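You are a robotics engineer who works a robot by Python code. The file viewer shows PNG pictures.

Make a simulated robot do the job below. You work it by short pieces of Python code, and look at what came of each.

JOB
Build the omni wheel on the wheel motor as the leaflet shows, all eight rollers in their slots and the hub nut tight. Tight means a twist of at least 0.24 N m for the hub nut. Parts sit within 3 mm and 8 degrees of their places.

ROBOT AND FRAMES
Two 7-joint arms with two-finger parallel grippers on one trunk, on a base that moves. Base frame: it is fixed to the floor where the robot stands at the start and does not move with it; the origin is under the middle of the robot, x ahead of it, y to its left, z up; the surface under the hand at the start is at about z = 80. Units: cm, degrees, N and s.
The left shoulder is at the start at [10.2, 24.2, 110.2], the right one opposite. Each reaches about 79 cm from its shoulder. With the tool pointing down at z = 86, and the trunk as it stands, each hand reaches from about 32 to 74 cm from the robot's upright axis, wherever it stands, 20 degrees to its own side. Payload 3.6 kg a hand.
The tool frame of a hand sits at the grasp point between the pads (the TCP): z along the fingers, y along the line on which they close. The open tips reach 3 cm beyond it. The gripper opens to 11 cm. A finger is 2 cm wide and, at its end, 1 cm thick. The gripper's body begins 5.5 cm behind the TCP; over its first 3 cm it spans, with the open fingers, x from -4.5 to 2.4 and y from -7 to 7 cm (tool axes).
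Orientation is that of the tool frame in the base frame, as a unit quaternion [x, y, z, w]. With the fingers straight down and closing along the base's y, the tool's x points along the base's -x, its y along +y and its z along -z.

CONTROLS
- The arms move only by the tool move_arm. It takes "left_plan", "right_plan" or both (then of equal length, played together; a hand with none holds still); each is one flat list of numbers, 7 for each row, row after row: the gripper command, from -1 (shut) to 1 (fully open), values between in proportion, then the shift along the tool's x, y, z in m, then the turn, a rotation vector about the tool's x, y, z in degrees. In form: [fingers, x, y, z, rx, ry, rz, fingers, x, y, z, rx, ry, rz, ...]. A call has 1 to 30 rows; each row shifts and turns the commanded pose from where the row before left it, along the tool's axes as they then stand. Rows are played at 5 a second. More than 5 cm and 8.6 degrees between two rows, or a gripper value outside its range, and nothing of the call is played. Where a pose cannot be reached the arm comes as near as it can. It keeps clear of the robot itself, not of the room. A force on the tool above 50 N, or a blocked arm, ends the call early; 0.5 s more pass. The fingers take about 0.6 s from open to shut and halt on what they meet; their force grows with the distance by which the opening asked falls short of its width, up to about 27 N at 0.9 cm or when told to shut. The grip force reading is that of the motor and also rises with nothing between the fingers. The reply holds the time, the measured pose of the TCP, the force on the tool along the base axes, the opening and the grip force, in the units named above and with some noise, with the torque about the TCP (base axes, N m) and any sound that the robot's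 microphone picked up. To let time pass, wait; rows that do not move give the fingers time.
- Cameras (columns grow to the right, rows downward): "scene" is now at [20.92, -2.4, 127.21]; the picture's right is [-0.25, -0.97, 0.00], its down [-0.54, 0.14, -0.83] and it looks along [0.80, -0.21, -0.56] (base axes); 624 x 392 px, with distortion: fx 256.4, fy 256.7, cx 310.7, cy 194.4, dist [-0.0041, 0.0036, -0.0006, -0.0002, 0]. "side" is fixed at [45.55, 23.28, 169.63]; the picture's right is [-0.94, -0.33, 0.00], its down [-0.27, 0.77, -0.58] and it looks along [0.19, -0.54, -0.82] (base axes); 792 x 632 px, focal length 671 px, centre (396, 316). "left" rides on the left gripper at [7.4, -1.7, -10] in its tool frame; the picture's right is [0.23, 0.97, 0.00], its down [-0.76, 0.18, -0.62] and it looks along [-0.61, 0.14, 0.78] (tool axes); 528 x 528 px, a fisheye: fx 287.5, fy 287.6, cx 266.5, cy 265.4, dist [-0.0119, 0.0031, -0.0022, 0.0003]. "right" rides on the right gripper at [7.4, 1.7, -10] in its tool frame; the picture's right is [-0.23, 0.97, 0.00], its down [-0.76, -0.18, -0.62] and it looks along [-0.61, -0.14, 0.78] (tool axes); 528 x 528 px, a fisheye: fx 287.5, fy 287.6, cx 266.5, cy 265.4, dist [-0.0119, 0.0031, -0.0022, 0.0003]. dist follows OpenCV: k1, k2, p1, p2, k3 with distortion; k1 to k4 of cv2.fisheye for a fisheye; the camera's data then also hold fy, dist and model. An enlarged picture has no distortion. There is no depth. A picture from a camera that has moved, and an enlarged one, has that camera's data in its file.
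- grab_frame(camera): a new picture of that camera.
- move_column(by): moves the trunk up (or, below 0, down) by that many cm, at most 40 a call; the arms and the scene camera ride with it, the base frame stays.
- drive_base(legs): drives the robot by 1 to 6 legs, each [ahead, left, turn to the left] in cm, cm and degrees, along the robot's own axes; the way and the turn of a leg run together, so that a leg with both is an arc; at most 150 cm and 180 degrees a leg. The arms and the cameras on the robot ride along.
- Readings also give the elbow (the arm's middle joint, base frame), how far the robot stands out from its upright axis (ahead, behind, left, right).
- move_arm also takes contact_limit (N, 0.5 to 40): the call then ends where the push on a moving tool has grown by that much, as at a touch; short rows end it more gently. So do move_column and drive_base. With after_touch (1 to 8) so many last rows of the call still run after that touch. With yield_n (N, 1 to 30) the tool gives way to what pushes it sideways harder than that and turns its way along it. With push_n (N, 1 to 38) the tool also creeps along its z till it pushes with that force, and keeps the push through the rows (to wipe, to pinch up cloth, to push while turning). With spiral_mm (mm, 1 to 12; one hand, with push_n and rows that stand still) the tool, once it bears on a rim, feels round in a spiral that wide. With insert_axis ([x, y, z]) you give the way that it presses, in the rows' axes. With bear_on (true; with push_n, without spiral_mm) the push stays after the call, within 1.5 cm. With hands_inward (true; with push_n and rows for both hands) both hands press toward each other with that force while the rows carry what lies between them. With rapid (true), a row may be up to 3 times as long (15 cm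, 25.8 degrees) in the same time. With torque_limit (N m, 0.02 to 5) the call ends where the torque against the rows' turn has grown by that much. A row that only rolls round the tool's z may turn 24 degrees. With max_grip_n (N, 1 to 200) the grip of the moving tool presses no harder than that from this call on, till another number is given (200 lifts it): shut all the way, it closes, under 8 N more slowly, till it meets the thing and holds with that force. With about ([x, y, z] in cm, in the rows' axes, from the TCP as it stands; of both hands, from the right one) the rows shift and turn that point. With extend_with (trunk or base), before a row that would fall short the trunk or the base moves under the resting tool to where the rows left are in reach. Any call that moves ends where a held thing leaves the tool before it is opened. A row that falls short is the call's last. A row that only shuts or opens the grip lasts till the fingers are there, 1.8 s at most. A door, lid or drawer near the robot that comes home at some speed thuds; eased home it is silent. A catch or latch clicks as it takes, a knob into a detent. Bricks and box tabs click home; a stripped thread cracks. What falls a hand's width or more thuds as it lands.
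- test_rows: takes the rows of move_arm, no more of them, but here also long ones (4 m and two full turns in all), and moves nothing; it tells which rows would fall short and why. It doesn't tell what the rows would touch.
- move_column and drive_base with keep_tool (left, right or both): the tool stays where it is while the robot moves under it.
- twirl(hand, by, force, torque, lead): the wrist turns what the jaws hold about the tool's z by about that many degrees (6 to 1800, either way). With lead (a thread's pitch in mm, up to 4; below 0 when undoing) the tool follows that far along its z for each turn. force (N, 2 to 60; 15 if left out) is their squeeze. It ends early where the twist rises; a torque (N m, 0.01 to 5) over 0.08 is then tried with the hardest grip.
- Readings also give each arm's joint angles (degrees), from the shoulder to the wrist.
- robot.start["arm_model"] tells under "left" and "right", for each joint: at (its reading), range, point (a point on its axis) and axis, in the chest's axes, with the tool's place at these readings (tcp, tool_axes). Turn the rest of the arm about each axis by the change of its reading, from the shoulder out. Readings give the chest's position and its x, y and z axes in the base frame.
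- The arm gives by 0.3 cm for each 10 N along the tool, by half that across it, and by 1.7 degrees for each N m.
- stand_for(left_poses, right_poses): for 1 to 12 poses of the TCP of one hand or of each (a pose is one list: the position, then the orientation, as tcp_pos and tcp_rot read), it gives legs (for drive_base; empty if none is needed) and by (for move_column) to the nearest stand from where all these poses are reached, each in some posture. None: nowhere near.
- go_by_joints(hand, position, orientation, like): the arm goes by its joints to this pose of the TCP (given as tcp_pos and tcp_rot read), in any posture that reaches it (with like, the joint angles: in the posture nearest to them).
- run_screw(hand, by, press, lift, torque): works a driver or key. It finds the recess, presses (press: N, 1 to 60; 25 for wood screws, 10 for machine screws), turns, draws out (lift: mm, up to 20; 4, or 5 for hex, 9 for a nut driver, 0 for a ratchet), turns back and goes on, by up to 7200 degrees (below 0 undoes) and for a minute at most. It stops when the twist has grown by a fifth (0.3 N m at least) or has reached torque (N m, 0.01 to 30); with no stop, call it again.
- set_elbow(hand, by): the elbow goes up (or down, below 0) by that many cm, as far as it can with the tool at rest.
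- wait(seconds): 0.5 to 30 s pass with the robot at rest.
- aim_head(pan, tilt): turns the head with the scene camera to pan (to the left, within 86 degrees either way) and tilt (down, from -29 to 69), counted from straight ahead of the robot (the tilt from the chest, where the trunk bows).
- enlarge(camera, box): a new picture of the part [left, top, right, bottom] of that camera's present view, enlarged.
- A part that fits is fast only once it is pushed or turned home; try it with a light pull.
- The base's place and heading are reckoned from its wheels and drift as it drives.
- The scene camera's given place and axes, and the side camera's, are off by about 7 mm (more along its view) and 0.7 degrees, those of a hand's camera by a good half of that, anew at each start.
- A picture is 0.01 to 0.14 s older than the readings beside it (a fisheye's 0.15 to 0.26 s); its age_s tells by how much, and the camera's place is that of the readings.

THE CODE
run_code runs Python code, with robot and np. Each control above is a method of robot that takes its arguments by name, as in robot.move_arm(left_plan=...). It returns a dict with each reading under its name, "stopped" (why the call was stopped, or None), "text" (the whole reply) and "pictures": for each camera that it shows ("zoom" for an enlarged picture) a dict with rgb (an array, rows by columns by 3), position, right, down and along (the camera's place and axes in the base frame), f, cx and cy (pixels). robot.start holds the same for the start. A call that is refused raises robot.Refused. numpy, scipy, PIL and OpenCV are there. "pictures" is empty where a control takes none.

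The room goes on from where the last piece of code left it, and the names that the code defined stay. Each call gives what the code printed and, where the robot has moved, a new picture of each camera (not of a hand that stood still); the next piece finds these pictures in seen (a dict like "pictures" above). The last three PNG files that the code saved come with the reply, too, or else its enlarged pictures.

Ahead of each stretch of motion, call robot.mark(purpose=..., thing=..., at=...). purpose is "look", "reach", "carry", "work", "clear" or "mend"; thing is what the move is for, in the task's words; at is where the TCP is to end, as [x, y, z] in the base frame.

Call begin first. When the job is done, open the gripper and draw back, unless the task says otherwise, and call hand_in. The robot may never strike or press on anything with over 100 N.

Request:
begin()

```text
The code runs in /workdir/runs/start0.
t: 0.0
left_tcp_pos: [41.12, 0.65, 112.56]
left_tcp_rot: [0.0, 1.0, 0.0, -0.001]
left_contact_force: [-0.8, 0.2, 0.5]
left_torque: [0.02, -0.02, 0.01]
left_gripper_width: 11.02
left_finger_force: 0.1
left_joint angles: [138.6, 13.8, -90.8, 96.3, -92.9, 114.7, -134.5]
left_elbow: [35.5, 28.92, 128.14]
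right_tcp_pos: [42.4, -38.09, 106.77]
right_tcp_rot: [0.0, 1.0, 0.0, 0.0]
right_contact_force: [0.2, -0.6, -0.5]
right_torque: [-0.02, 0.02, 0.03]
right_gripper_width: 10.99
right_finger_force: 0.0
right_joint angles: [125.4, 74.4, -85.6, 112.2, 163.9, -145.0, 98.9]
right_elbow: [20.16, -53.17, 114.98]
trunk travel left (down, up): [-22.0, 54.3]
robot x, y, heading: [0.21, 0.08, -0.2]
stands out: [47.6, 27.0, 34.0, 60.1]
chest position: [8.32, -0.08, 110.69]
chest axes: [[0.9733, 0.0, -0.2294], [0.0, 1.0, 0.0002], [0.2294, -0.0002, 0.9733]]
head pan, tilt: [-14.4, 34.0]
at 0 s; pictures: scene, right, left, side
```

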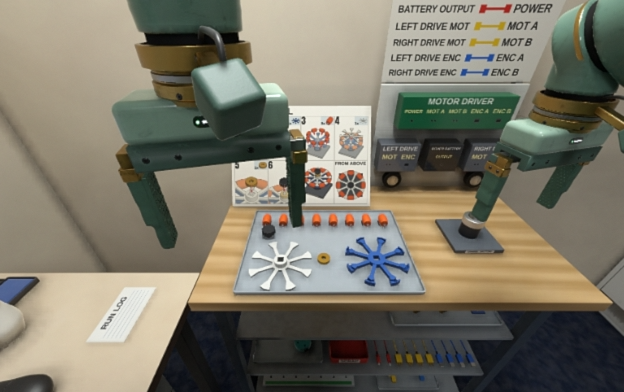

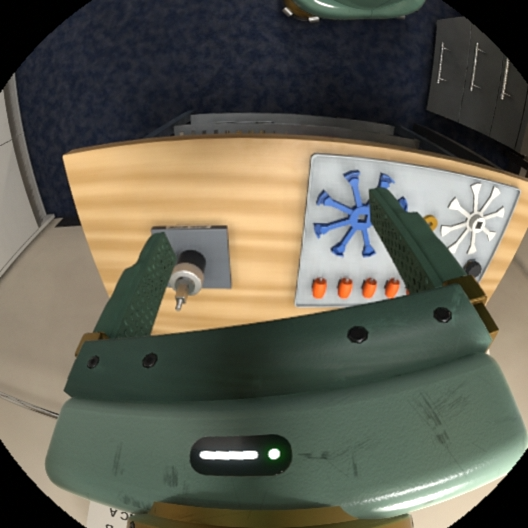

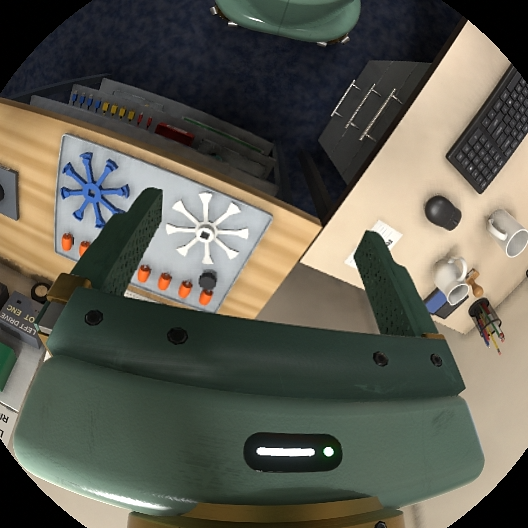

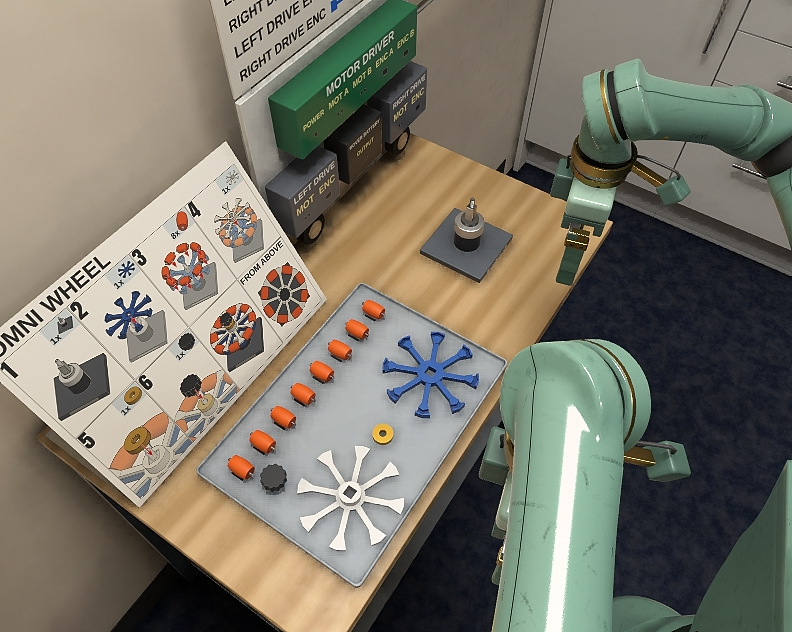

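```python
print(robot.start.keys())
print(robot.start['arm_model'])
for k,v in robot.start['pictures'].items():
    print(k,{a:b for a,b in v.items() if a!='rgb'})
from PIL import Image
def enl(cam,box,name):
    r=robot.enlarge(camera=cam,box=box)
    p=r['pictures']['zoom']
    Image.fromarray(p['rgb']).save(name+'.png')
    return p
p=enl('side',[0,250,200,450],'a')
print({a:b for a,b in p.items() if a!='rgb'},p['rgb'].shape)
p=enl('side',[140,150,330,370],'b')
p=enl('side',[70,320,270,520],'c')
```

```text
dict_keys(['stopped', 'text', 't', 'left_tcp_pos', 'left_tcp_rot', 'left_contact_force', 'left_torque', 'left_gripper_width', 'left_finger_force', 'left_joint angles', 'left_elbow', 'right_tcp_pos', 'right_tcp_rot', 'right_contact_force', 'right_torque', 'right_gripper_width', 'right_finger_force', 'right_joint angles', 'right_elbow', 'trunk travel left (down, up)', 'robot x, y, heading', 'stands out', 'chest position', 'chest axes', 'head pan, tilt', 'pictures', 'arm_model'])
{'left': {'at': [138.64, 13.79, -90.85, 96.33, -92.94, 114.71, -134.55], 'range': [[-66.0, 170.0], [-23.0, 147.0], [-147.0, 147.0], [2.0, 144.0], [-164.0, 164.0], [-164.0, 164.0], [-172.0, 172.0]], 'point': [[1.93, 17.39, 0.01], [1.93, 24.19, 0.01], [7.94, 26.42, 6.84], [22.43, 28.8, 23.26], [25.24, 20.04, 26.24], [27.13, 0.63, 27.96], [28.4, 0.62, 22.61]], 'axis': [[0.0, -1.0, 0.0002], [-0.751, 0.0001, 0.6604], [-0.6413, -0.2385, -0.7293], [0.7485, 0.0142, -0.6629], [-0.0968, 0.9914, -0.088], [0.4857, 0.6077, 0.6284], [-0.2296, 0.0001, 0.9733]], 'slides': [False, False, False, False, False, False, False], 'tcp': [31.5, 0.62, 9.47], 'tool_axes': [[-0.9733, -0.0002, -0.2296], [-0.0002, 1.0, -0.0002], [0.2296, -0.0001, -0.9733]]}, 'right': {'at': [125.44, 74.36, -85.57, 112.23, 163.86, -145.02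, 98.88], 'range': [[-66.0, 170.0], [-23.0, 147.0], [-147.0, 147.0], [2.0, 144.0], [-164.0, 164.0], [-164.0, 164.0], [-172.0, 172.0]], 'point': [[1.93, -17.35, 0.02], [1.93, -24.15, 0.02], [3.99, -33.16, 1.49], [10.93, -53.41, 6.71], [17.86, -50.06, 12.56], [29.59, -38.06, 22.64], [30.86, -38.07, 17.29]], 'axis': [[0.0, -1.0, 0.0002], [0.5803, -0.0002, -0.8144], [0.2195, -0.963, 0.1566], [-0.6391, -0.0207, 0.7688], [0.5993, 0.6131, 0.5147], [0.9474, 0.1338, -0.2908], [0.2294, -0.0012, -0.9733]], 'slides': [False, False, False, False, False, False, False], 'tcp': [33.95, -38.08, 4.15], 'tool_axes': [[-0.9733, -0.0007, -0.2294], [-0.0004, 1.0, -0.0014], [0.2294, -0.0012, -0.9733]]}}
scene {'position': array([ 20.92,  -2.4 , 127.21]), 'right': array([-0.249 , -0.9685,  0.    ]), 'down': array([-0.5417,  0.1393, -0.829 ]), 'along': array([ 0.8029, -0.2064, -0.5593]), 'f': 256.4, 'cx': 310.7, 'cy': 194.4, 'fy': 256.7, 'dist': array([-0.0041,  0.0036, -0.0006, -0.0002,  0.    ]), 'model': 'radial', 'age_s': 0.024}
right {'position': array([ 35.09, -36.33, 116.87]), 'right': array([ 2.265e-01,  9.740e-01, -1.000e-04]), 'down': array([ 0.7615, -0.1771,  0.6235]), 'along': array([ 0.6074, -0.1412, -0.7818]), 'f': 287.5, 'cx': 266.5, 'cy': 265.4, 'fy': 287.6, 'dist': array([-0.0119,  0.0031, -0.0022,  0.0003]), 'model': 'fisheye', 'age_s': 0.215}
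left {'position': array([ 33.82,  -1.01, 122.67]), 'right': array([-2.280e-01,  9.737e-01, -4.000e-04]), 'down': array([0.7605, 0.1783, 0.6245]), 'along': array([ 0.6081,  0.1421, -0.781 ]), 'f': 287.5, 'cx': 266.5, 'cy': 265.4, 'fy': 287.6, 'dist': array([-0.0119,  0.0031, -0.0022,  0.0003]), 'model': 'fisheye', 'age_s': 0.169}
side {'position': array([ 45.55,  23.28, 169.63]), 'right': array([-0.9436, -0.3312,  0.    ]), 'down': array([-0.2709,  0.7717, -0.5754]), 'along': array([ 0.1906, -0.5429, -0.8179]), 'f': 670.9, 'cx': 396.0, 'cy': 316.0, 'age_s': 0.022}
{'position': array([ 45.55,  23.28, 169.63]), 'right': array([-0.9436, -0.3312,  0.    ]), 'down': array([-0.2709,  0.7717, -0.5754]), 'along': array([ 0.1906, -0.5429, -0.8179]), 'f': 2120.0, 'cx': 1251.4, 'cy': 208.6, 'age_s': 0.022} (632, 792, 3)
at 0 s; pictures: a.png, b.png, c.png
```

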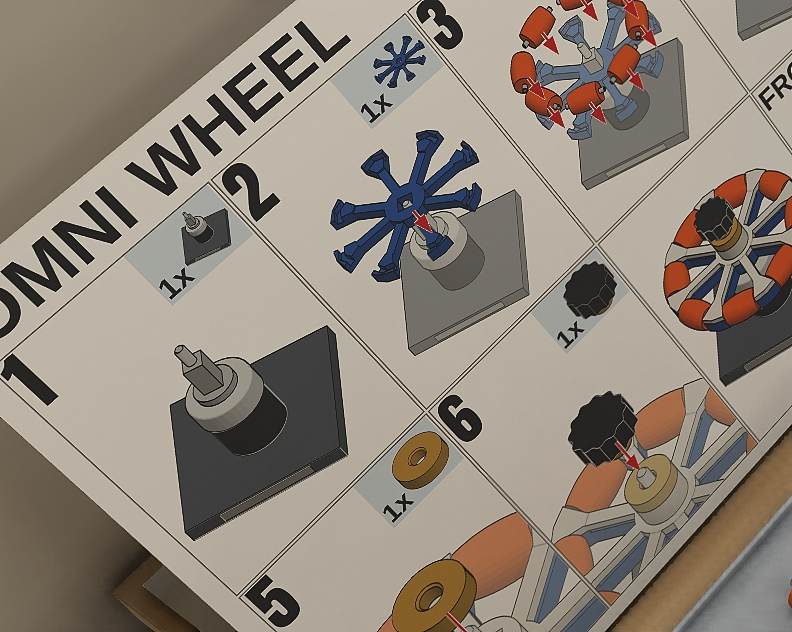

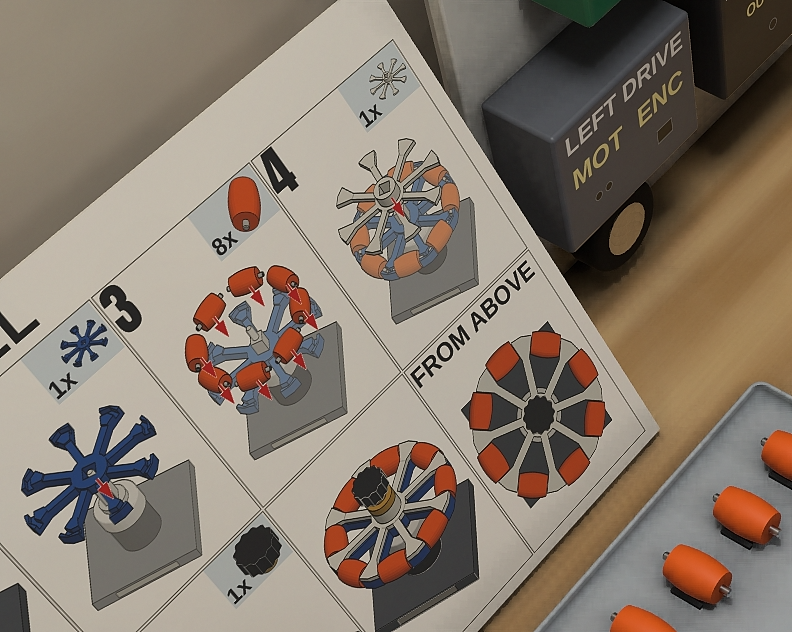

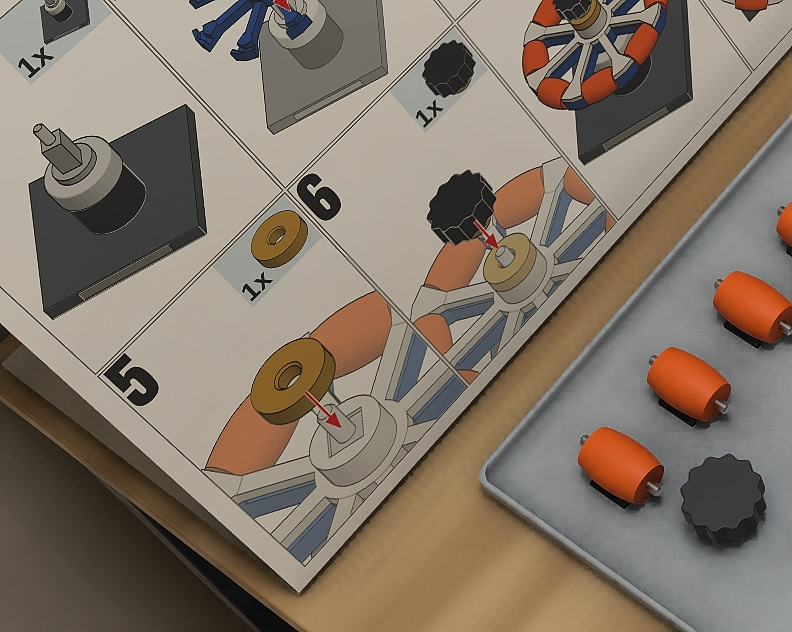

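```python
Z={}
Z['s_blue']=enl('side',[370,322,494,426],'a')
Z['s_motor']=enl('side',[410,185,525,290],'b')
Z['s_white']=enl('side',[285,435,415,560],'c')
```

```text
at 0 s; pictures: a.png, b.png, c.png
```

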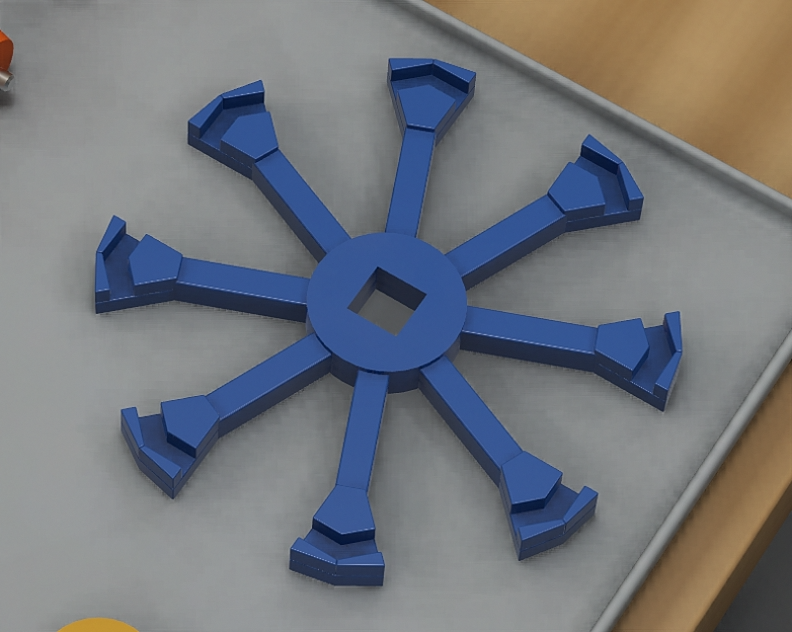

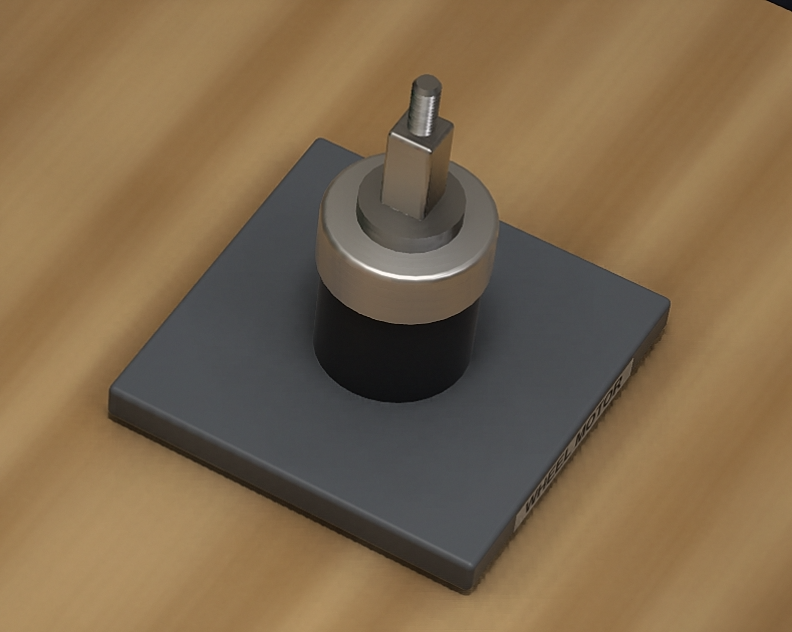

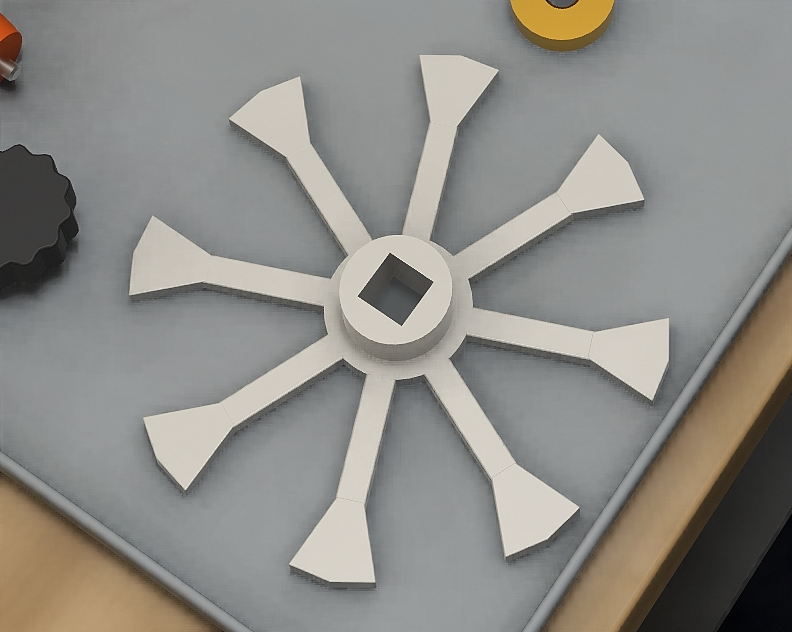

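```python
Z['c_tray']=enl('scene',[228,180,432,320],'a')
Z['c_blue']=enl('scene',[335,225,425,295],'b')
Z['s_roll']=enl('side',[215,290,400,500],'c')
```

```text
at 0 s; pictures: a.png, b.png, c.png
```

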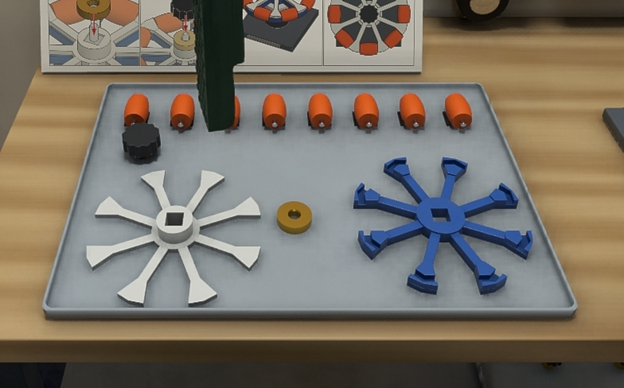

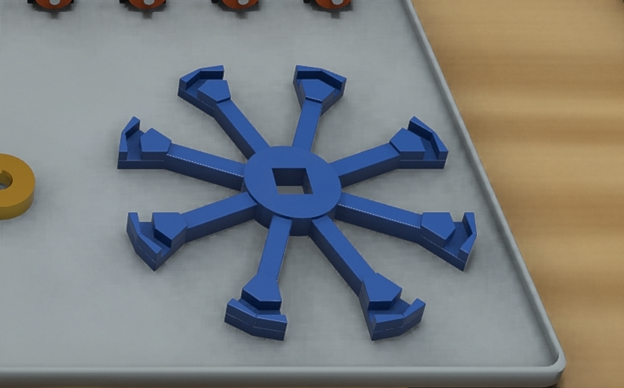

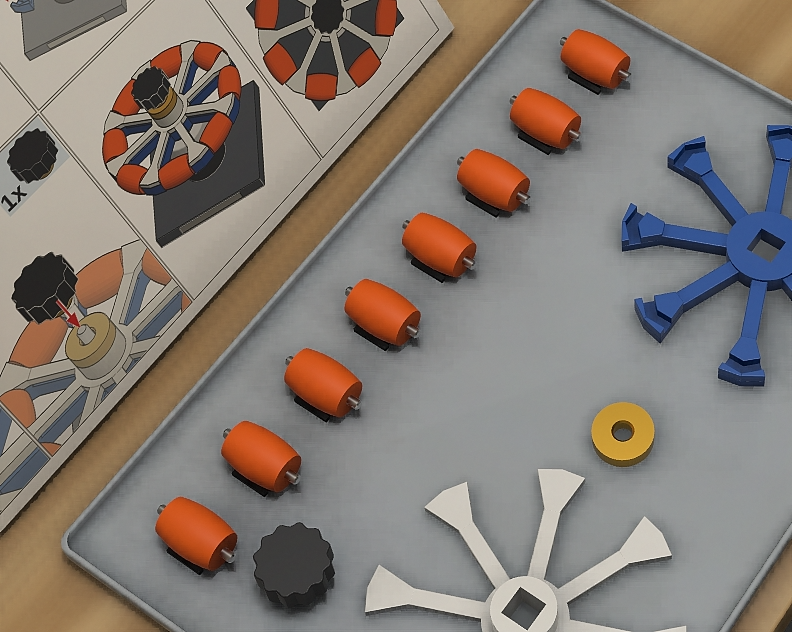

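```python
Z['r_motor']=enl('right',[140,215,245,320],'a')
Z['r_tray']=enl('right',[290,145,450,315],'b')
Z['l_tray']=enl('left',[130,170,280,320],'c')
for k in Z: print(k,{a:b for a,b in Z[k].items() if a!='rgb'},Z[k]['rgb'].shape)
```

```text
s_blue {'position': array([ 45.55,  23.28, 169.63]), 'right': array([-0.9436, -0.3312,  0.    ]), 'down': array([-0.2709,  0.7717, -0.5754]), 'along': array([ 0.1906, -0.5429, -0.8179]), 'f': 4076.9, 'cx': 177.2, 'cy': -36.5, 'age_s': 0.022} (632, 792, 3)
s_motor {'position': array([ 45.55,  23.28, 169.63]), 'right': array([-0.9436, -0.3312,  0.    ]), 'down': array([-0.2709,  0.7717, -0.5754]), 'along': array([ 0.1906, -0.5429, -0.8179]), 'f': 4038.1, 'cx': -34.4, 'cy': 788.5, 'age_s': 0.022} (632, 792, 3)
s_white {'position': array([ 45.55,  23.28, 169.63]), 'right': array([-0.9436, -0.3312,  0.    ]), 'down': array([-0.2709,  0.7717, -0.5754]), 'along': array([ 0.1906, -0.5429, -0.8179]), 'f': 3392.0, 'cx': 628.6, 'cy': -601.7, 'age_s': 0.022} (632, 792, 3)
c_tray {'position': array([ 20.92,  -2.4 , 127.21]), 'right': array([-0.249 , -0.9685,  0.    ]), 'down': array([-0.5417,  0.1393, -0.829 ]), 'along': array([ 0.8029, -0.2064, -0.5593]), 'f': 710.4, 'cx': 258.2, 'cy': 39.8, 'age_s': 0.024} (388, 624, 3)
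c_blue {'position': array([ 20.92,  -2.4 , 127.21]), 'right': array([-0.249 , -0.9685,  0.    ]), 'down': array([-0.5417,  0.1393, -0.829 ]), 'along': array([ 0.8029, -0.2064, -0.5593]), 'f': 1420.9, 'cx': -72.7, 'cy': -169.6, 'age_s': 0.024} (388, 624, 3)
s_roll {'position': array([ 45.55,  23.28, 169.63]), 'right': array([-0.9436, -0.3312,  0.    ]), 'down': array([-0.2709,  0.7717, -0.5754]), 'along': array([ 0.1906, -0.5429, -0.8179]), 'f': 2019.0, 'cx': 662.3, 'cy': 78.2, 'age_s': 0.022} (632, 792, 3)
r_motor {'position': array([ 35.09, -36.33, 116.87]), 'right': array([ 2.265e-01,  9.740e-01, -1.000e-04]), 'down': array([ 0.7615, -0.1771,  0.6235]), 'along': array([ 0.6074, -0.1412, -0.7818]), 'f': 1308.7, 'cx': 625.9, 'cy': 253.4, 'age_s': 0.215} (528, 528, 3)
r_tray {'position': array([ 35.09, -36.33, 116.87]), 'right': array([ 2.265e-01,  9.740e-01, -1.000e-04]), 'down': array([ 0.7615, -0.1771,  0.6235]), 'along': array([ 0.6074, -0.1412, -0.7818]), 'f': 719.1, 'cx': -56.3, 'cy': 380.7, 'age_s': 0.215} (528, 528, 3)
l_tray {'position': array([ 33.82,  -1.01, 122.67]), 'right': array([-2.280e-01,  9.737e-01, -4.000e-04]), 'down': array([0.7605, 0.1783, 0.6245]), 'along': array([ 0.6081,  0.1421, -0.781 ]), 'f': 898.1, 'cx': 483.7, 'cy': 338.8, 'age_s': 0.169} (528, 528, 3)
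at 0 s; pictures: a.png, b.png, c.png
```

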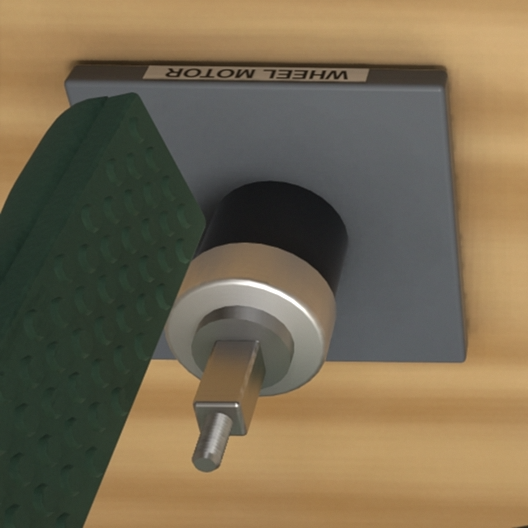

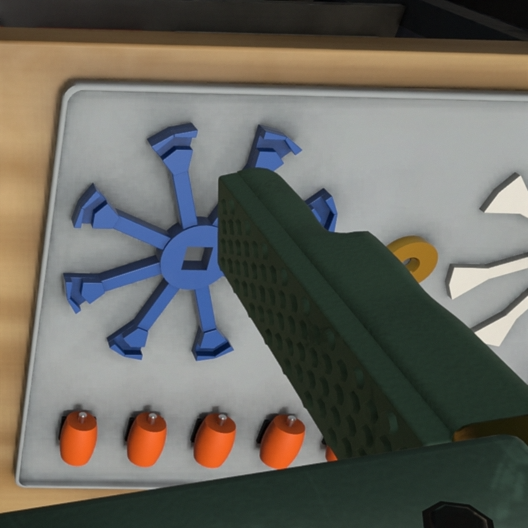

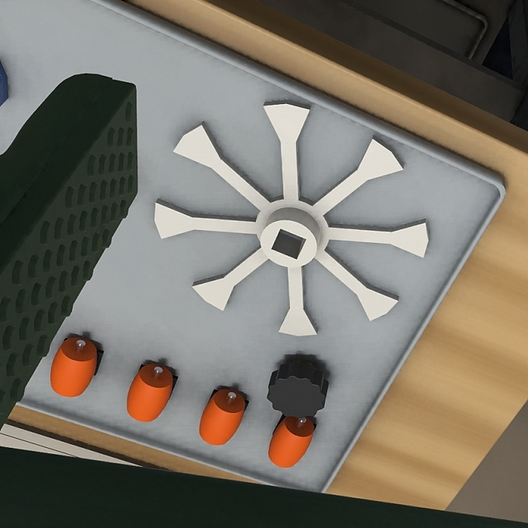

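```python
import cv2
from scipy.spatial.transform import Rotation as Rot
from scipy.optimize import least_squares
np.set_printoptions(precision=3,suppress=True,linewidth=160)
def camR(p):
    R=np.stack([p['right'],p['down'],p['along']],1).astype(float)
    u,s,vt=np.linalg.svd(R); return u@vt
def norm_xy(p,uv):
    uv=np.array(uv,float).reshape(-1,2)
    K=np.array([[p['f'],0,p['cx']],[0,p.get('fy',p['f']),p['cy']],[0,0,1]])
    m=p.get('model')
    if m=='fisheye': return cv2.fisheye.undistortPoints(uv.reshape(-1,1,2),K,np.array(p['dist'],float)).reshape(-1,2)
    if m=='radial': return cv2.undistortPoints(uv.reshape(-1,1,2),K,np.array(p['dist'],float)).reshape(-1,2)
    return (uv-[p['cx'],p['cy']])/[p['f'],p.get('fy',p['f'])]
def ray(p,uv):
    x=norm_xy(p,uv)[0]; d=camR(p)@np.array([x[0],x[1],1]); return np.array(p['position'],float),d/np.linalg.norm(d)
def onz(p,uv,z):
    o,d=ray(p,uv); return o+d*(z-o[2])/d[2]
def tri(obs):
    A=np.zeros((3,3));b=np.zeros(3);rs=[]
    for p,uv in obs:
        o,d=ray(p,uv);M=np.eye(3)-np.outer(d,d);A+=M;b+=M@o;rs.append((o,M))
    X=np.linalg.solve(A,b)
    return X,np.array([np.linalg.norm(M@(X-o)) for o,M in rs])
def proj(p,X):
    X=np.array(X,float).reshape(-1,3); c=(X-p['position'])@camR(p)
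    K=np.array([[p['f'],0,p['cx']],[0,p.get('fy',p['f']),p['cy']],[0,0,1]])
    m=p.get('model')
    if m=='fisheye': return cv2.fisheye.projectPoints(c.reshape(-1,1,3),np.zeros(3),np.zeros(3),K,np.array(p['dist'],float))[0].reshape(-1,2)
    if m=='radial': return cv2.projectPoints(c.reshape(-1,1,3),np.zeros(3),np.zeros(3),K,np.array(p['dist'],float))[0].reshape(-1,2)
    return c[:,:2]/c[:,2:]*[p['f'],p.get('fy',p['f'])]+[p['cx'],p['cy']]
print('stud top',tri([(Z['s_motor'],(426,83)),(Z['r_motor'],(206,461))]))
print('blue centre',tri([(Z['s_blue'],(387,301)),(Z['r_tray'],(197,259)),(Z['c_blue'],(292,181))]))
print('white centre',tri([(Z['s_white'],(396,289)),(Z['l_tray'],(288,244)),(Z['c_tray'],(175,219))]))
print('washer',tri([(Z['s_roll'],(623,431)),(Z['r_tray'],(413,263)),(Z['c_tray'],(294,213))]))
print('nut',tri([(Z['s_roll'],(293,560)),(Z['l_tray'],(297,395)),(Z['c_tray'],(141,137))]))
print('plate',tri([(Z['s_motor'],(473,568)),(Z['r_motor'],(444,86))]),tri([(Z['s_motor'],(109,388)),(Z['r_motor'],(465,361))]),tri([(Z['s_motor'],(670,300)),(Z['r_motor'],(66,81))]))
print('roller8',tri([(Z['s_roll'],(595,58)),(Z['r_tray'],(78,440)),(Z['c_tray'],(458,108))]))
print('roller1',tri([(Z['s_roll'],(195,533)),(Z['l_tray'],(290,442)),(Z['c_tray'],(137,108))]))
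```

```text
stud top (array([ 59.696, -54.503,  91.404]), array([0.176, 0.176]))
blue centre (array([ 57.43 , -27.315,  81.455]), array([0.31 , 0.243, 0.376]))
white centre (array([62.286, -5.628, 81.28 ]), array([0.067, 0.328, 0.266]))
washer (array([ 60.766, -15.445,  81.233]), array([0.345, 0.333, 0.33 ]))
nut (array([72.993, -4.065, 81.583]), array([0.146, 0.366, 0.222]))
plate (array([ 55.164, -47.038,  81.102]), array([0.227, 0.227])) (array([ 66.867, -50.057,  80.95 ]), array([0.205, 0.205])) (array([ 52.414, -58.912,  80.734]), array([0.219, 0.219]))
roller8 (array([ 69.675, -35.303,  81.562]), array([0.256, 0.257, 0.358]))
roller1 (array([78.12 , -4.116, 80.844]), array([0.033, 0.397, 0.377]))
at 0 s; pictures: none, as the robot has not moved
```

```python
S=robot.start['pictures']
print('table front',onz(S['right'],(64,155),80),onz(S['right'],(300,139),80),onz(S['left'],(321,222),80),onz(S['scene'],(188,304),80),onz(S['scene'],(612,303),80))
print('desk',tri([(S['left'],(300,262)),(S['scene'],(199,273))]),[onz(S['left'],q,74) for q in [(300,262),(400,110),(465,22)]])
print('base front',[onz(S['left'],(290,40),z) for z in (10,20,30)],[onz(S['right'],(365,19),z) for z in (10,20,30)])
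print('leaflet',tri([(S['side'],(226,142)),(S['scene'],(371,106))]),tri([(S['side'],(326,300)),(S['scene'],(369,206))]))
def Rdown(yaw): # tool down; yaw = turn about base z from the start orientation
    return Rot.from_euler('z',yaw,degrees=True)*Rot.from_quat([0,1,0,0])
poses=[[57.4,-27.3,83.5,*Rdown(-14).as_quat()],[78.1,-4.1,83.5,*Rdown(-14).as_quat()],[69.7,-35.3,83.5,*Rdown(-14).as_quat()],[62.3,-5.6,83.5,*Rdown(-14).as_quat()],
 [59.7,-54.5,98,*Rdown(-14).as_quat()],[66,-56,92,*Rdown(-14).as_quat()],[58,-61,92,*Rdown(76).as_quat()],[63,-60,92,*Rdown(-59).as_quat()],[65,-51,92,*Rdown(31).as_quat()]]
print(robot.stand_for(right_poses=[[float(x) for x in p] for p in poses])['text'])
```

```text
table front [ 35.704 -68.254  80.   ] [ 44.502 -34.105  80.   ] [55.553 13.728 80.   ] [56.586 13.987 80.   ] [ 35.505 -69.005  80.   ]
desk (array([67.01 , 13.655, 76.924]), array([0.065, 0.065])) [array([69.149, 14.666, 74.   ]), array([32.862, 22.513, 74.   ]), array([ 9.946, 29.5  , 74.   ])]
base front [array([19.11 ,  4.138, 10.   ]), array([20.416,  3.681, 20.   ]), array([21.721,  3.224, 30.   ])] [array([19.317,  2.444, 10.   ]), array([20.793, -1.184, 20.   ]), array([22.269, -4.812, 30.   ])]
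leaflet (array([ 93.256, -39.759, 105.861]), array([0.131, 0.131])) (array([ 78.741, -35.988,  79.344]), array([0.107, 0.107]))
legs: [[22.5, 0.0, 0.0]]
by: 0.0
at 0 s; pictures: scene, side
```

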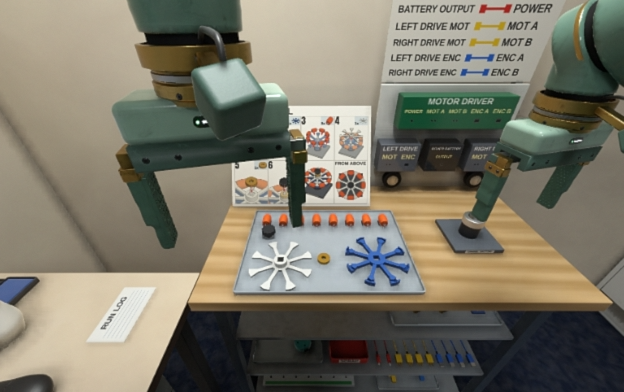

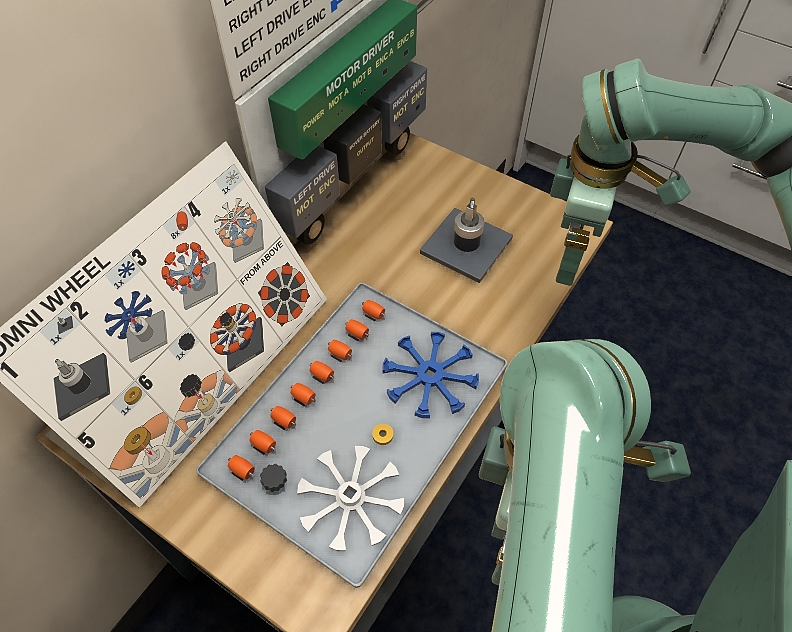

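```python
AM=robot.start['arm_model']
def fk(hand,q,full=False):
    m=AM[hand]; R=np.eye(3); t=np.zeros(3); pts=[];axs=[]
    for i in range(7):
        a=np.array(m['axis'][i]);a=a/np.linalg.norm(a);p=np.array(m['point'][i])
        pts.append(R@p+t);axs.append(R@a)
        Ri=Rot.from_rotvec(a*np.radians(q[i]-m['at'][i])).as_matrix()
        t=t+R@(p-Ri@p);R=R@Ri
    P=R@np.array(m['tcp'])+t; T=R@np.array(m['tool_axes']).T
    return (P,T,np.array(pts),np.array(axs)) if full else (P,T)
st=robot.start
C0=np.array(st['chest position']);CA=np.array(st['chest axes']).T
P,T=fk('right',st['right_joint angles']);print(C0+CA@P,CA@T)
def ik(hand,q0,P,T,it=60):
    q=np.array(q0,float);rg=np.array(AM[hand]['range']);mid=rg.mean(1);hw=(rg[:,1]-rg[:,0])/2
    for k in range(it):
        p,t,pts,axs=fk(hand,q,True)
        e=np.r_[(P-p),20*Rot.from_matrix(T@t.T).as_rotvec()]
        J=np.vstack([np.cross(axs,p-pts).T,20*axs.T])
        Ji=J.T@np.linalg.inv(J@J.T+0.5*np.eye(6))
        g=-((q-mid)/hw)**5*0.03
        dq=Ji@e+(np.eye(7)-np.linalg.pinv(J)@J)@g
        dq*=min(1,0.15/max(1e-9,np.abs(dq).max()))
        q=np.clip(q+np.degrees(dq),rg[:,0],rg[:,1])
    return q,np.linalg.norm(e),np.linalg.svd(J)[1][-1]
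def teststand(bx,by,h,dz=0):
    Rz=Rot.from_euler('z',h,degrees=True).as_matrix()
    C=Rz@C0+[bx,by,dz];A=Rz@CA
    q=st['right_joint angles']
    for nm,p,y in [('blue',[57.4,-27.3,83.5],-14),('motor',[59.7,-54.5,98],-14),('r8',[69.7,-35.3,83.5],-14),('r1',[78.1,-4.1,83.5],-14),('white',[62.3,-5.6,83.5],-14),('m0',[66,-56,91],-14),('m45',[65,-51,91],31),('m90',[58,-61,91],76),('m0',[54,-53,91],-14),('m-45',[63,-60,91],-59),('m-90',[58,-61,91],-104)]:
        q,e,s=ik('right',q,A.T@(np.array(p)-C),A.T@Rdown(y).as_matrix())
        print(nm,q.round(0),round(e,2),round(s,2))
for a,l in [(20,-4),(23,-8)]:
    h=-14.2;b=Rot.from_euler('z',h,degrees=True).apply([a,l,0]);print('stand',b);teststand(b[0],b[1],h)
```

```text
[ 42.3   -38.176 106.896] [[-1.     0.001 -0.002]
 [ 0.001  1.     0.   ]
 [ 0.002  0.    -1.   ]]
stand [18.408 -8.784  0.   ]
blue [  94.   29.  -95.  116.  111. -103.  120.] 0.0 10.64
motor [ 112.   61.  -89.  101.  137. -121.   81.] 0.0 9.17
r8 [  94.   28.  -90.   86.  114. -102.   90.] 0.0 9.3
r1 [ 93. -23. -84.   7. 106. -99.  78.] 15.32 0.64
white [ 170.  -23.  -53.    2.  135. -106. -104.] 92.03 1.42
m0 [ 170.  -23.  -45.    2.  132. -133. -172.] 80.19 1.32
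m45 [ 170.  -23.  -29.    2.  141. -141. -172.] 83.63 1.33
m90 [ 170.  -23.  -19.    2.  141. -142. -172.] 96.81 1.32
m0 [ 170.  -23.  -15.    2.  135. -137. -172.] 79.91 1.31
m-45 [ 170.  -23.  -11.    2.  132. -134. -172.] 83.03 1.3
m-90 [ 170.  -23.   -5.    2.  131. -133. -172.] 84.56 1.31
stand [ 20.335 -13.398   0.   ]
blue [  96.   22.  -97.  118.  110. -102.  128.] 0.0 10.82
motor [ 114.   61.  -91.  110.  138. -118.   89.] 0.0 9.53
r8 [  95.   24.  -93.   91.  114. -101.   98.] 0.0 9.58
r1 [  92.  -23.  -85.   10.  107. -101.   84.] 18.89 1.13
white [ 168.  -23.  -55.    2.  134. -105.  -95.] 89.77 1.42
m0 [ 170.  -23.  -46.    2.  133. -135. -172.] 77.13 1.32
m45 [ 170.  -23.  -30.    2.  141. -141. -172.] 81.12 1.34
m90 [ 170.  -23.  -19.    2.  141. -142. -172.] 94.13 1.32
m0 [ 170.  -23.  -16.    2.  135. -138. -172.] 77.1 1.31
m-45 [ 170.  -23.  -12.    2.  132. -135. -172.] 79.66 1.31
m-90 [ 170.  -23.   -6.    2.  132. -134. -172.] 81.23 1.31
at 0 s; pictures: none, as the robot has not moved
```

```python
def ik(hand,q0,P,T,wc=0.02):
    q0=np.array(q0,float);rg=np.array(AM[hand]['range']);mid=rg.mean(1);hw=(rg[:,1]-rg[:,0])/2
    def f(q):
        p,t=fk(hand,q)
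        return np.r_[(P-p)*10,200*Rot.from_matrix(T@t.T).as_rotvec(),wc*(q-q0)*0.5,2*((q-mid)/hw)**4]
    r=least_squares(f,np.clip(q0,rg[:,0]+.1,rg[:,1]-.1),bounds=(rg[:,0],rg[:,1]),max_nfev=60)
    q=r.x;p,t,pts,axs=fk(hand,q,True);J=np.vstack([np.cross(axs,p-pts).T,20*axs.T])
    return q,np.linalg.norm(r.fun[:6])/10,np.linalg.svd(J)[1][-1]
for a,l,h in [(22,0,-14.2),(23,0,-6),(23,2,-10)]:
    b=Rot.from_euler('z',-14.2,degrees=True).apply([a,l,0]);print('stand',b,h);teststand(b[0],b[1],h)
p=enl('left',[190,0,450,200],'a')
print([onz(S['left'],q,20) for q in [(213,8),(360,10),(345,38),(222,22)]])
print([onz(S['left'],q,0) for q in [(318,140),(333,195),(372,62)]])
```

```text
stand [21.328 -5.397  0.   ] -14.2
blue [  93.   38.  -94.  124.  110. -104.  120.] 0.0 9.93
motor [ 114.   68.  -92.  103.  137. -121.   76.] 0.0 9.01
r8 [  93.   36.  -89.   94.  113. -103.   90.] 0.0 9.76
r1 [  93.  -23.  -90.   37.  112. -100.   91.] 0.92 4.04
white [  96.   -5.  -97.   92.  114. -101.  129.] 0.0 9.67
m0 [  99.   58.  -84.   87.  124. -112.   65.] 0.0 9.03
m45 [  99.   58.  -85.   97.  125. -112.   30.] 0.0 9.33
m90 [  95.   74.  -81.   97.  125. -112.  -31.] 0.0 8.6
m0 [  99.   78.  -86.  118.  125. -110.   75.] 0.0 8.43
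m-45 [ 101.   65.  -87.   88.  125. -111.  103.] 0.0 9.01
m-90 [ 107.   74.  -95.   97.  125. -107.  147.] 0.0 9.36
stand [22.297 -5.642  0.   ] -6
blue [  91.   50.  -94.  134.  107. -104.  126.] 0.0 8.73
motor [ 109.   85.  -84.  111.  140. -126.   80.] 0.0 7.43
r8 [  90.   51.  -87.  106.  112. -103.   96.] 0.0 9.86
r1 [  92.   -8.  -86.   56.  111. -106.  106.] 0.0 6.79
white [  99.    5. -100.  104.  113.  -97.  136.] 0.0 10.0
m0 [  99.   75.  -85.   97.  125. -111.   66.] 0.0 8.81
m45 [  97.   74.  -83.  107.  125. -111.   31.] 0.0 8.64
m90 [  90.   91.  -77.  105.  125. -109.  -33.] 0.0 7.95
m0 [  77.   96.  -66.  125.  124. -105.   71.] 0.0 6.86
m-45 [  87.   81.  -72.   97.  125. -112.  105.] 0.0 7.88
m-90 [  81.   91.  -68.  105.  125. -108.  147.] 0.0 7.4
stand [22.788 -3.703  0.   ] -10
blue [  91.   48.  -93.  132.  108. -104.  121.] 0.0 8.96
motor [ 112.   79.  -88.  107.  138. -124.   75.] 0.0 8.07
r8 [  91.   47.  -88.  102.  112. -102.   92.] 0.0 9.95
r1 [  92.  -11.  -87.   54.  111. -106.  102.] 0.0 6.5
white [  98.    4. -100.  103.  113.  -98.  134.] 0.0 10.05
m0 [  99.   69.  -85.   92.  125. -111.   63.] 0.0 8.93
m45 [  98.   69.  -84.  102.  125. -112.   28.] 0.0 8.93
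m90 [  92.   84.  -78.  100.  125. -110.  -35.] 0.0 8.15
m0 [  87.   90.  -74.  121.  125. -109.   70.] 0.0 7.38
m-45 [  95.   75.  -80.   92.  124. -112.  102.] 0.0 8.51
m-90 [  97.   85.  -83.  100.  125. -110.  145.] 0.0 8.45
[array([ 13.554, -23.639,  20.   ]), array([ 1.178, 23.139, 20.   ]), array([13.764, 21.01 , 20.   ]), array([ 18.446, -19.509,  20.   ])]
[array([57.095, 27.13 ,  0.   ]), array([80.709, 42.187,  0.   ]), array([15.825, 39.038,  0.   ])]
at 0 s; pictures: a.png
```

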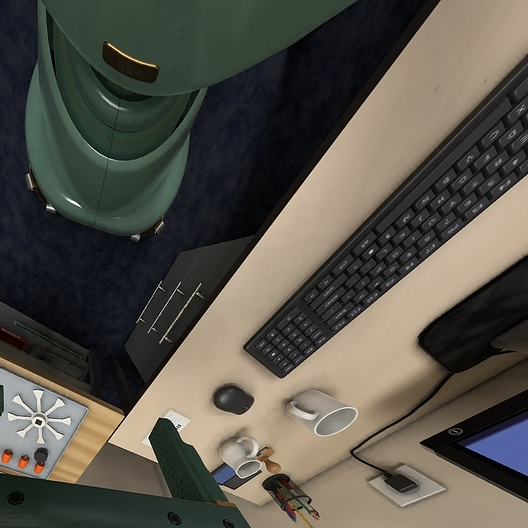

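```python
robot.mark(purpose='reach',thing='work table with the wheel parts',at=[57.7,-45.8,106.8])
r=robot.drive_base(legs=[[21.0,-0.7,-8]])
print(r['text'])
```

```text
t: 3.4
left_tcp_pos: [61.67, -7.31, 112.6]
left_tcp_rot: [0.071, 0.997, 0.0, 0.0]
left_contact_force: [0.0, 0.2, -0.5]
left_torque: [0.01, 0.02, -0.01]
left_gripper_width: 11.02
left_finger_force: 0.1
left_joint angles: [138.6, 13.7, -90.9, 96.2, -92.9, 114.7, -134.6]
left_elbow: [60.09, 21.48, 127.92]
right_tcp_pos: [57.35, -45.74, 106.88]
right_tcp_rot: [0.071, 0.997, 0.0, 0.0]
right_contact_force: [0.6, -0.6, 0.9]
right_torque: [0.0, 0.02, 0.03]
right_gripper_width: 10.99
right_finger_force: 0.0
right_joint angles: [125.4, 74.3, -85.6, 112.2, 163.8, -145.0, 98.8]
right_elbow: [33.45, -57.91, 114.48]
trunk travel left (down, up): [-22.0, 54.3]
robot x, y, heading: [20.79, -2.11, -8.3]
stands out: [47.6, 31.2, 34.0, 60.1]
chest position: [29.05, -3.29, 110.66]
chest axes: [[0.9636, -0.1379, -0.2291], [0.1417, 0.9899, 0.0], [0.2268, -0.0325, 0.9734]]
head pan, tilt: [-14.4, 34.0]
at 3 s; pictures: scene, right, left, side
```

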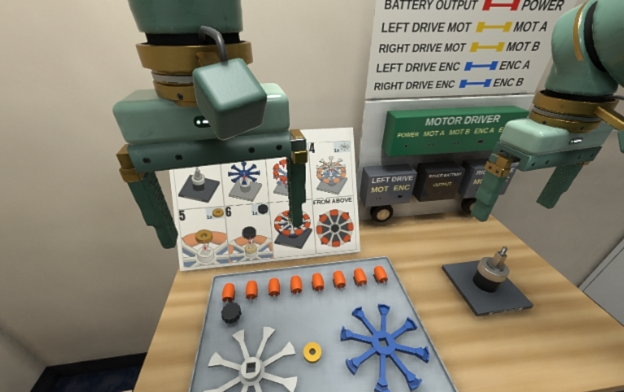

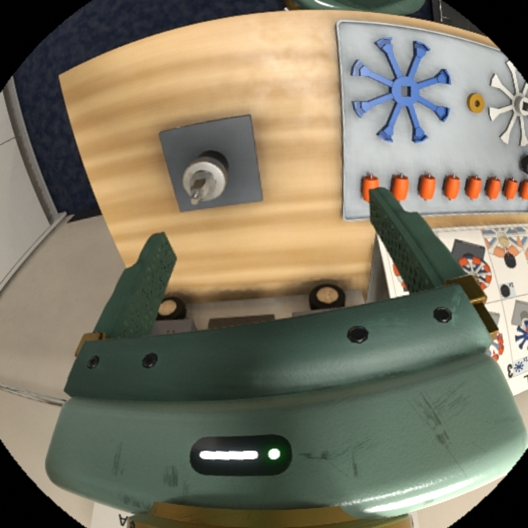

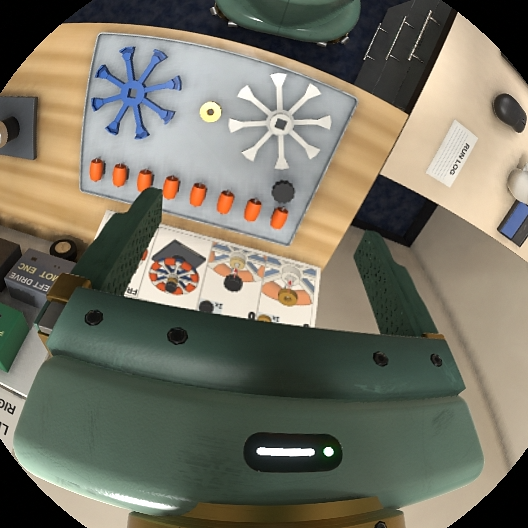

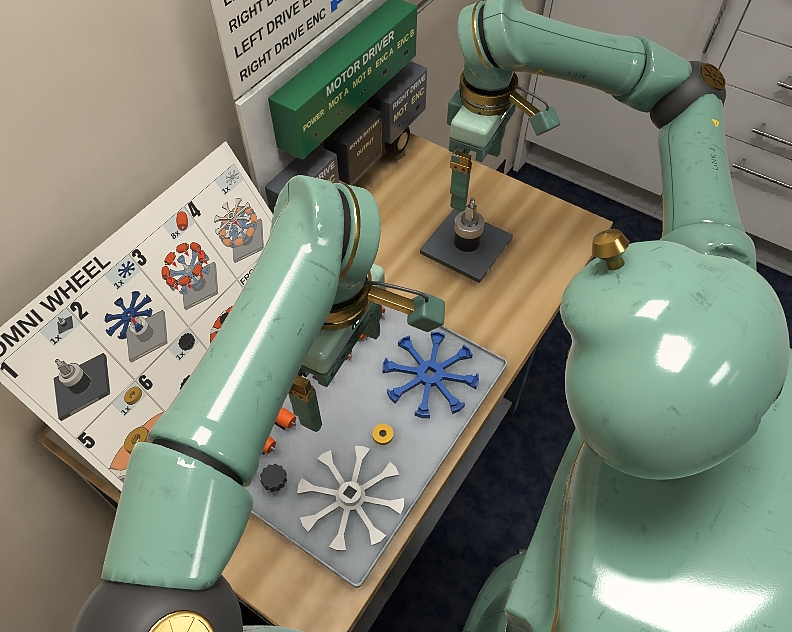

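```python
LAST=r
def enl(cam,box,name=None):
    r=robot.enlarge(camera=cam,box=[int(round(b)) for b in box])
    p=dict(r['pictures']['zoom']);p['cam']=cam
    for k in ('right_tcp_pos','right_tcp_rot','right_joint angles','t'):
        p[k]=r.get(k,LAST.get(k))
    if name: Image.fromarray(p['rgb']).save(name+'.png')
    return p
rr=robot.enlarge(camera='right',box=[150,105,270,220]);print(rr['text'],rr.keys())
Z['r1_plate']=enl('right',[150,105,270,220],'a')
Z['r1_motor']=enl('right',[174,150,234,210],'b')
Z['r1_blue']=enl('right',[345,32,457,148],'c')
```

```text
3.58 times; it has an f, cx and cy of its own dict_keys(['stopped', 'text', '3.58 times; it has an f, cx and cy of its own', 'pictures'])
at 3 s; pictures: a.png, b.png, c.png
```

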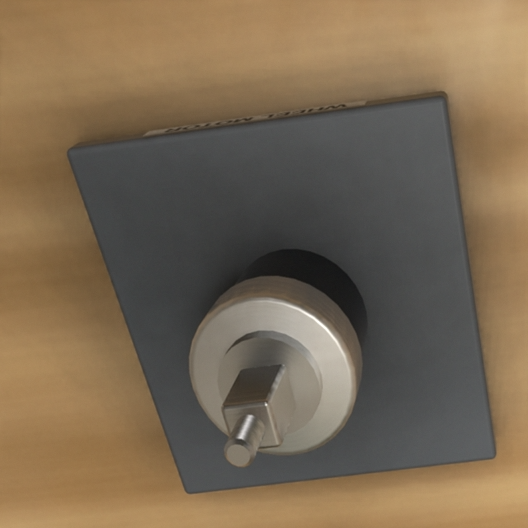

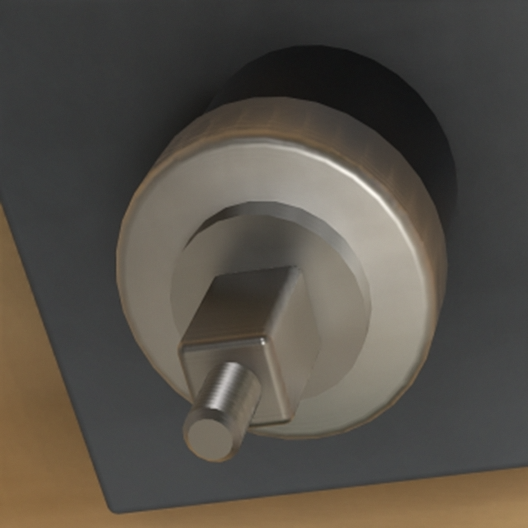

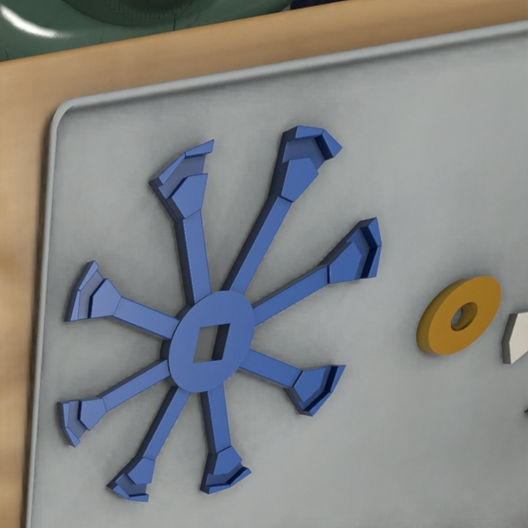

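```python
Z['c1_motor']=enl('scene',[438,242,538,320],'a')
Z['c1_blue']=enl('scene',[335,298,435,392],'b')
p=enl('scene',[305,135,360,255],'c')
```

```text
at 3 s; pictures: a.png, b.png, c.png
```

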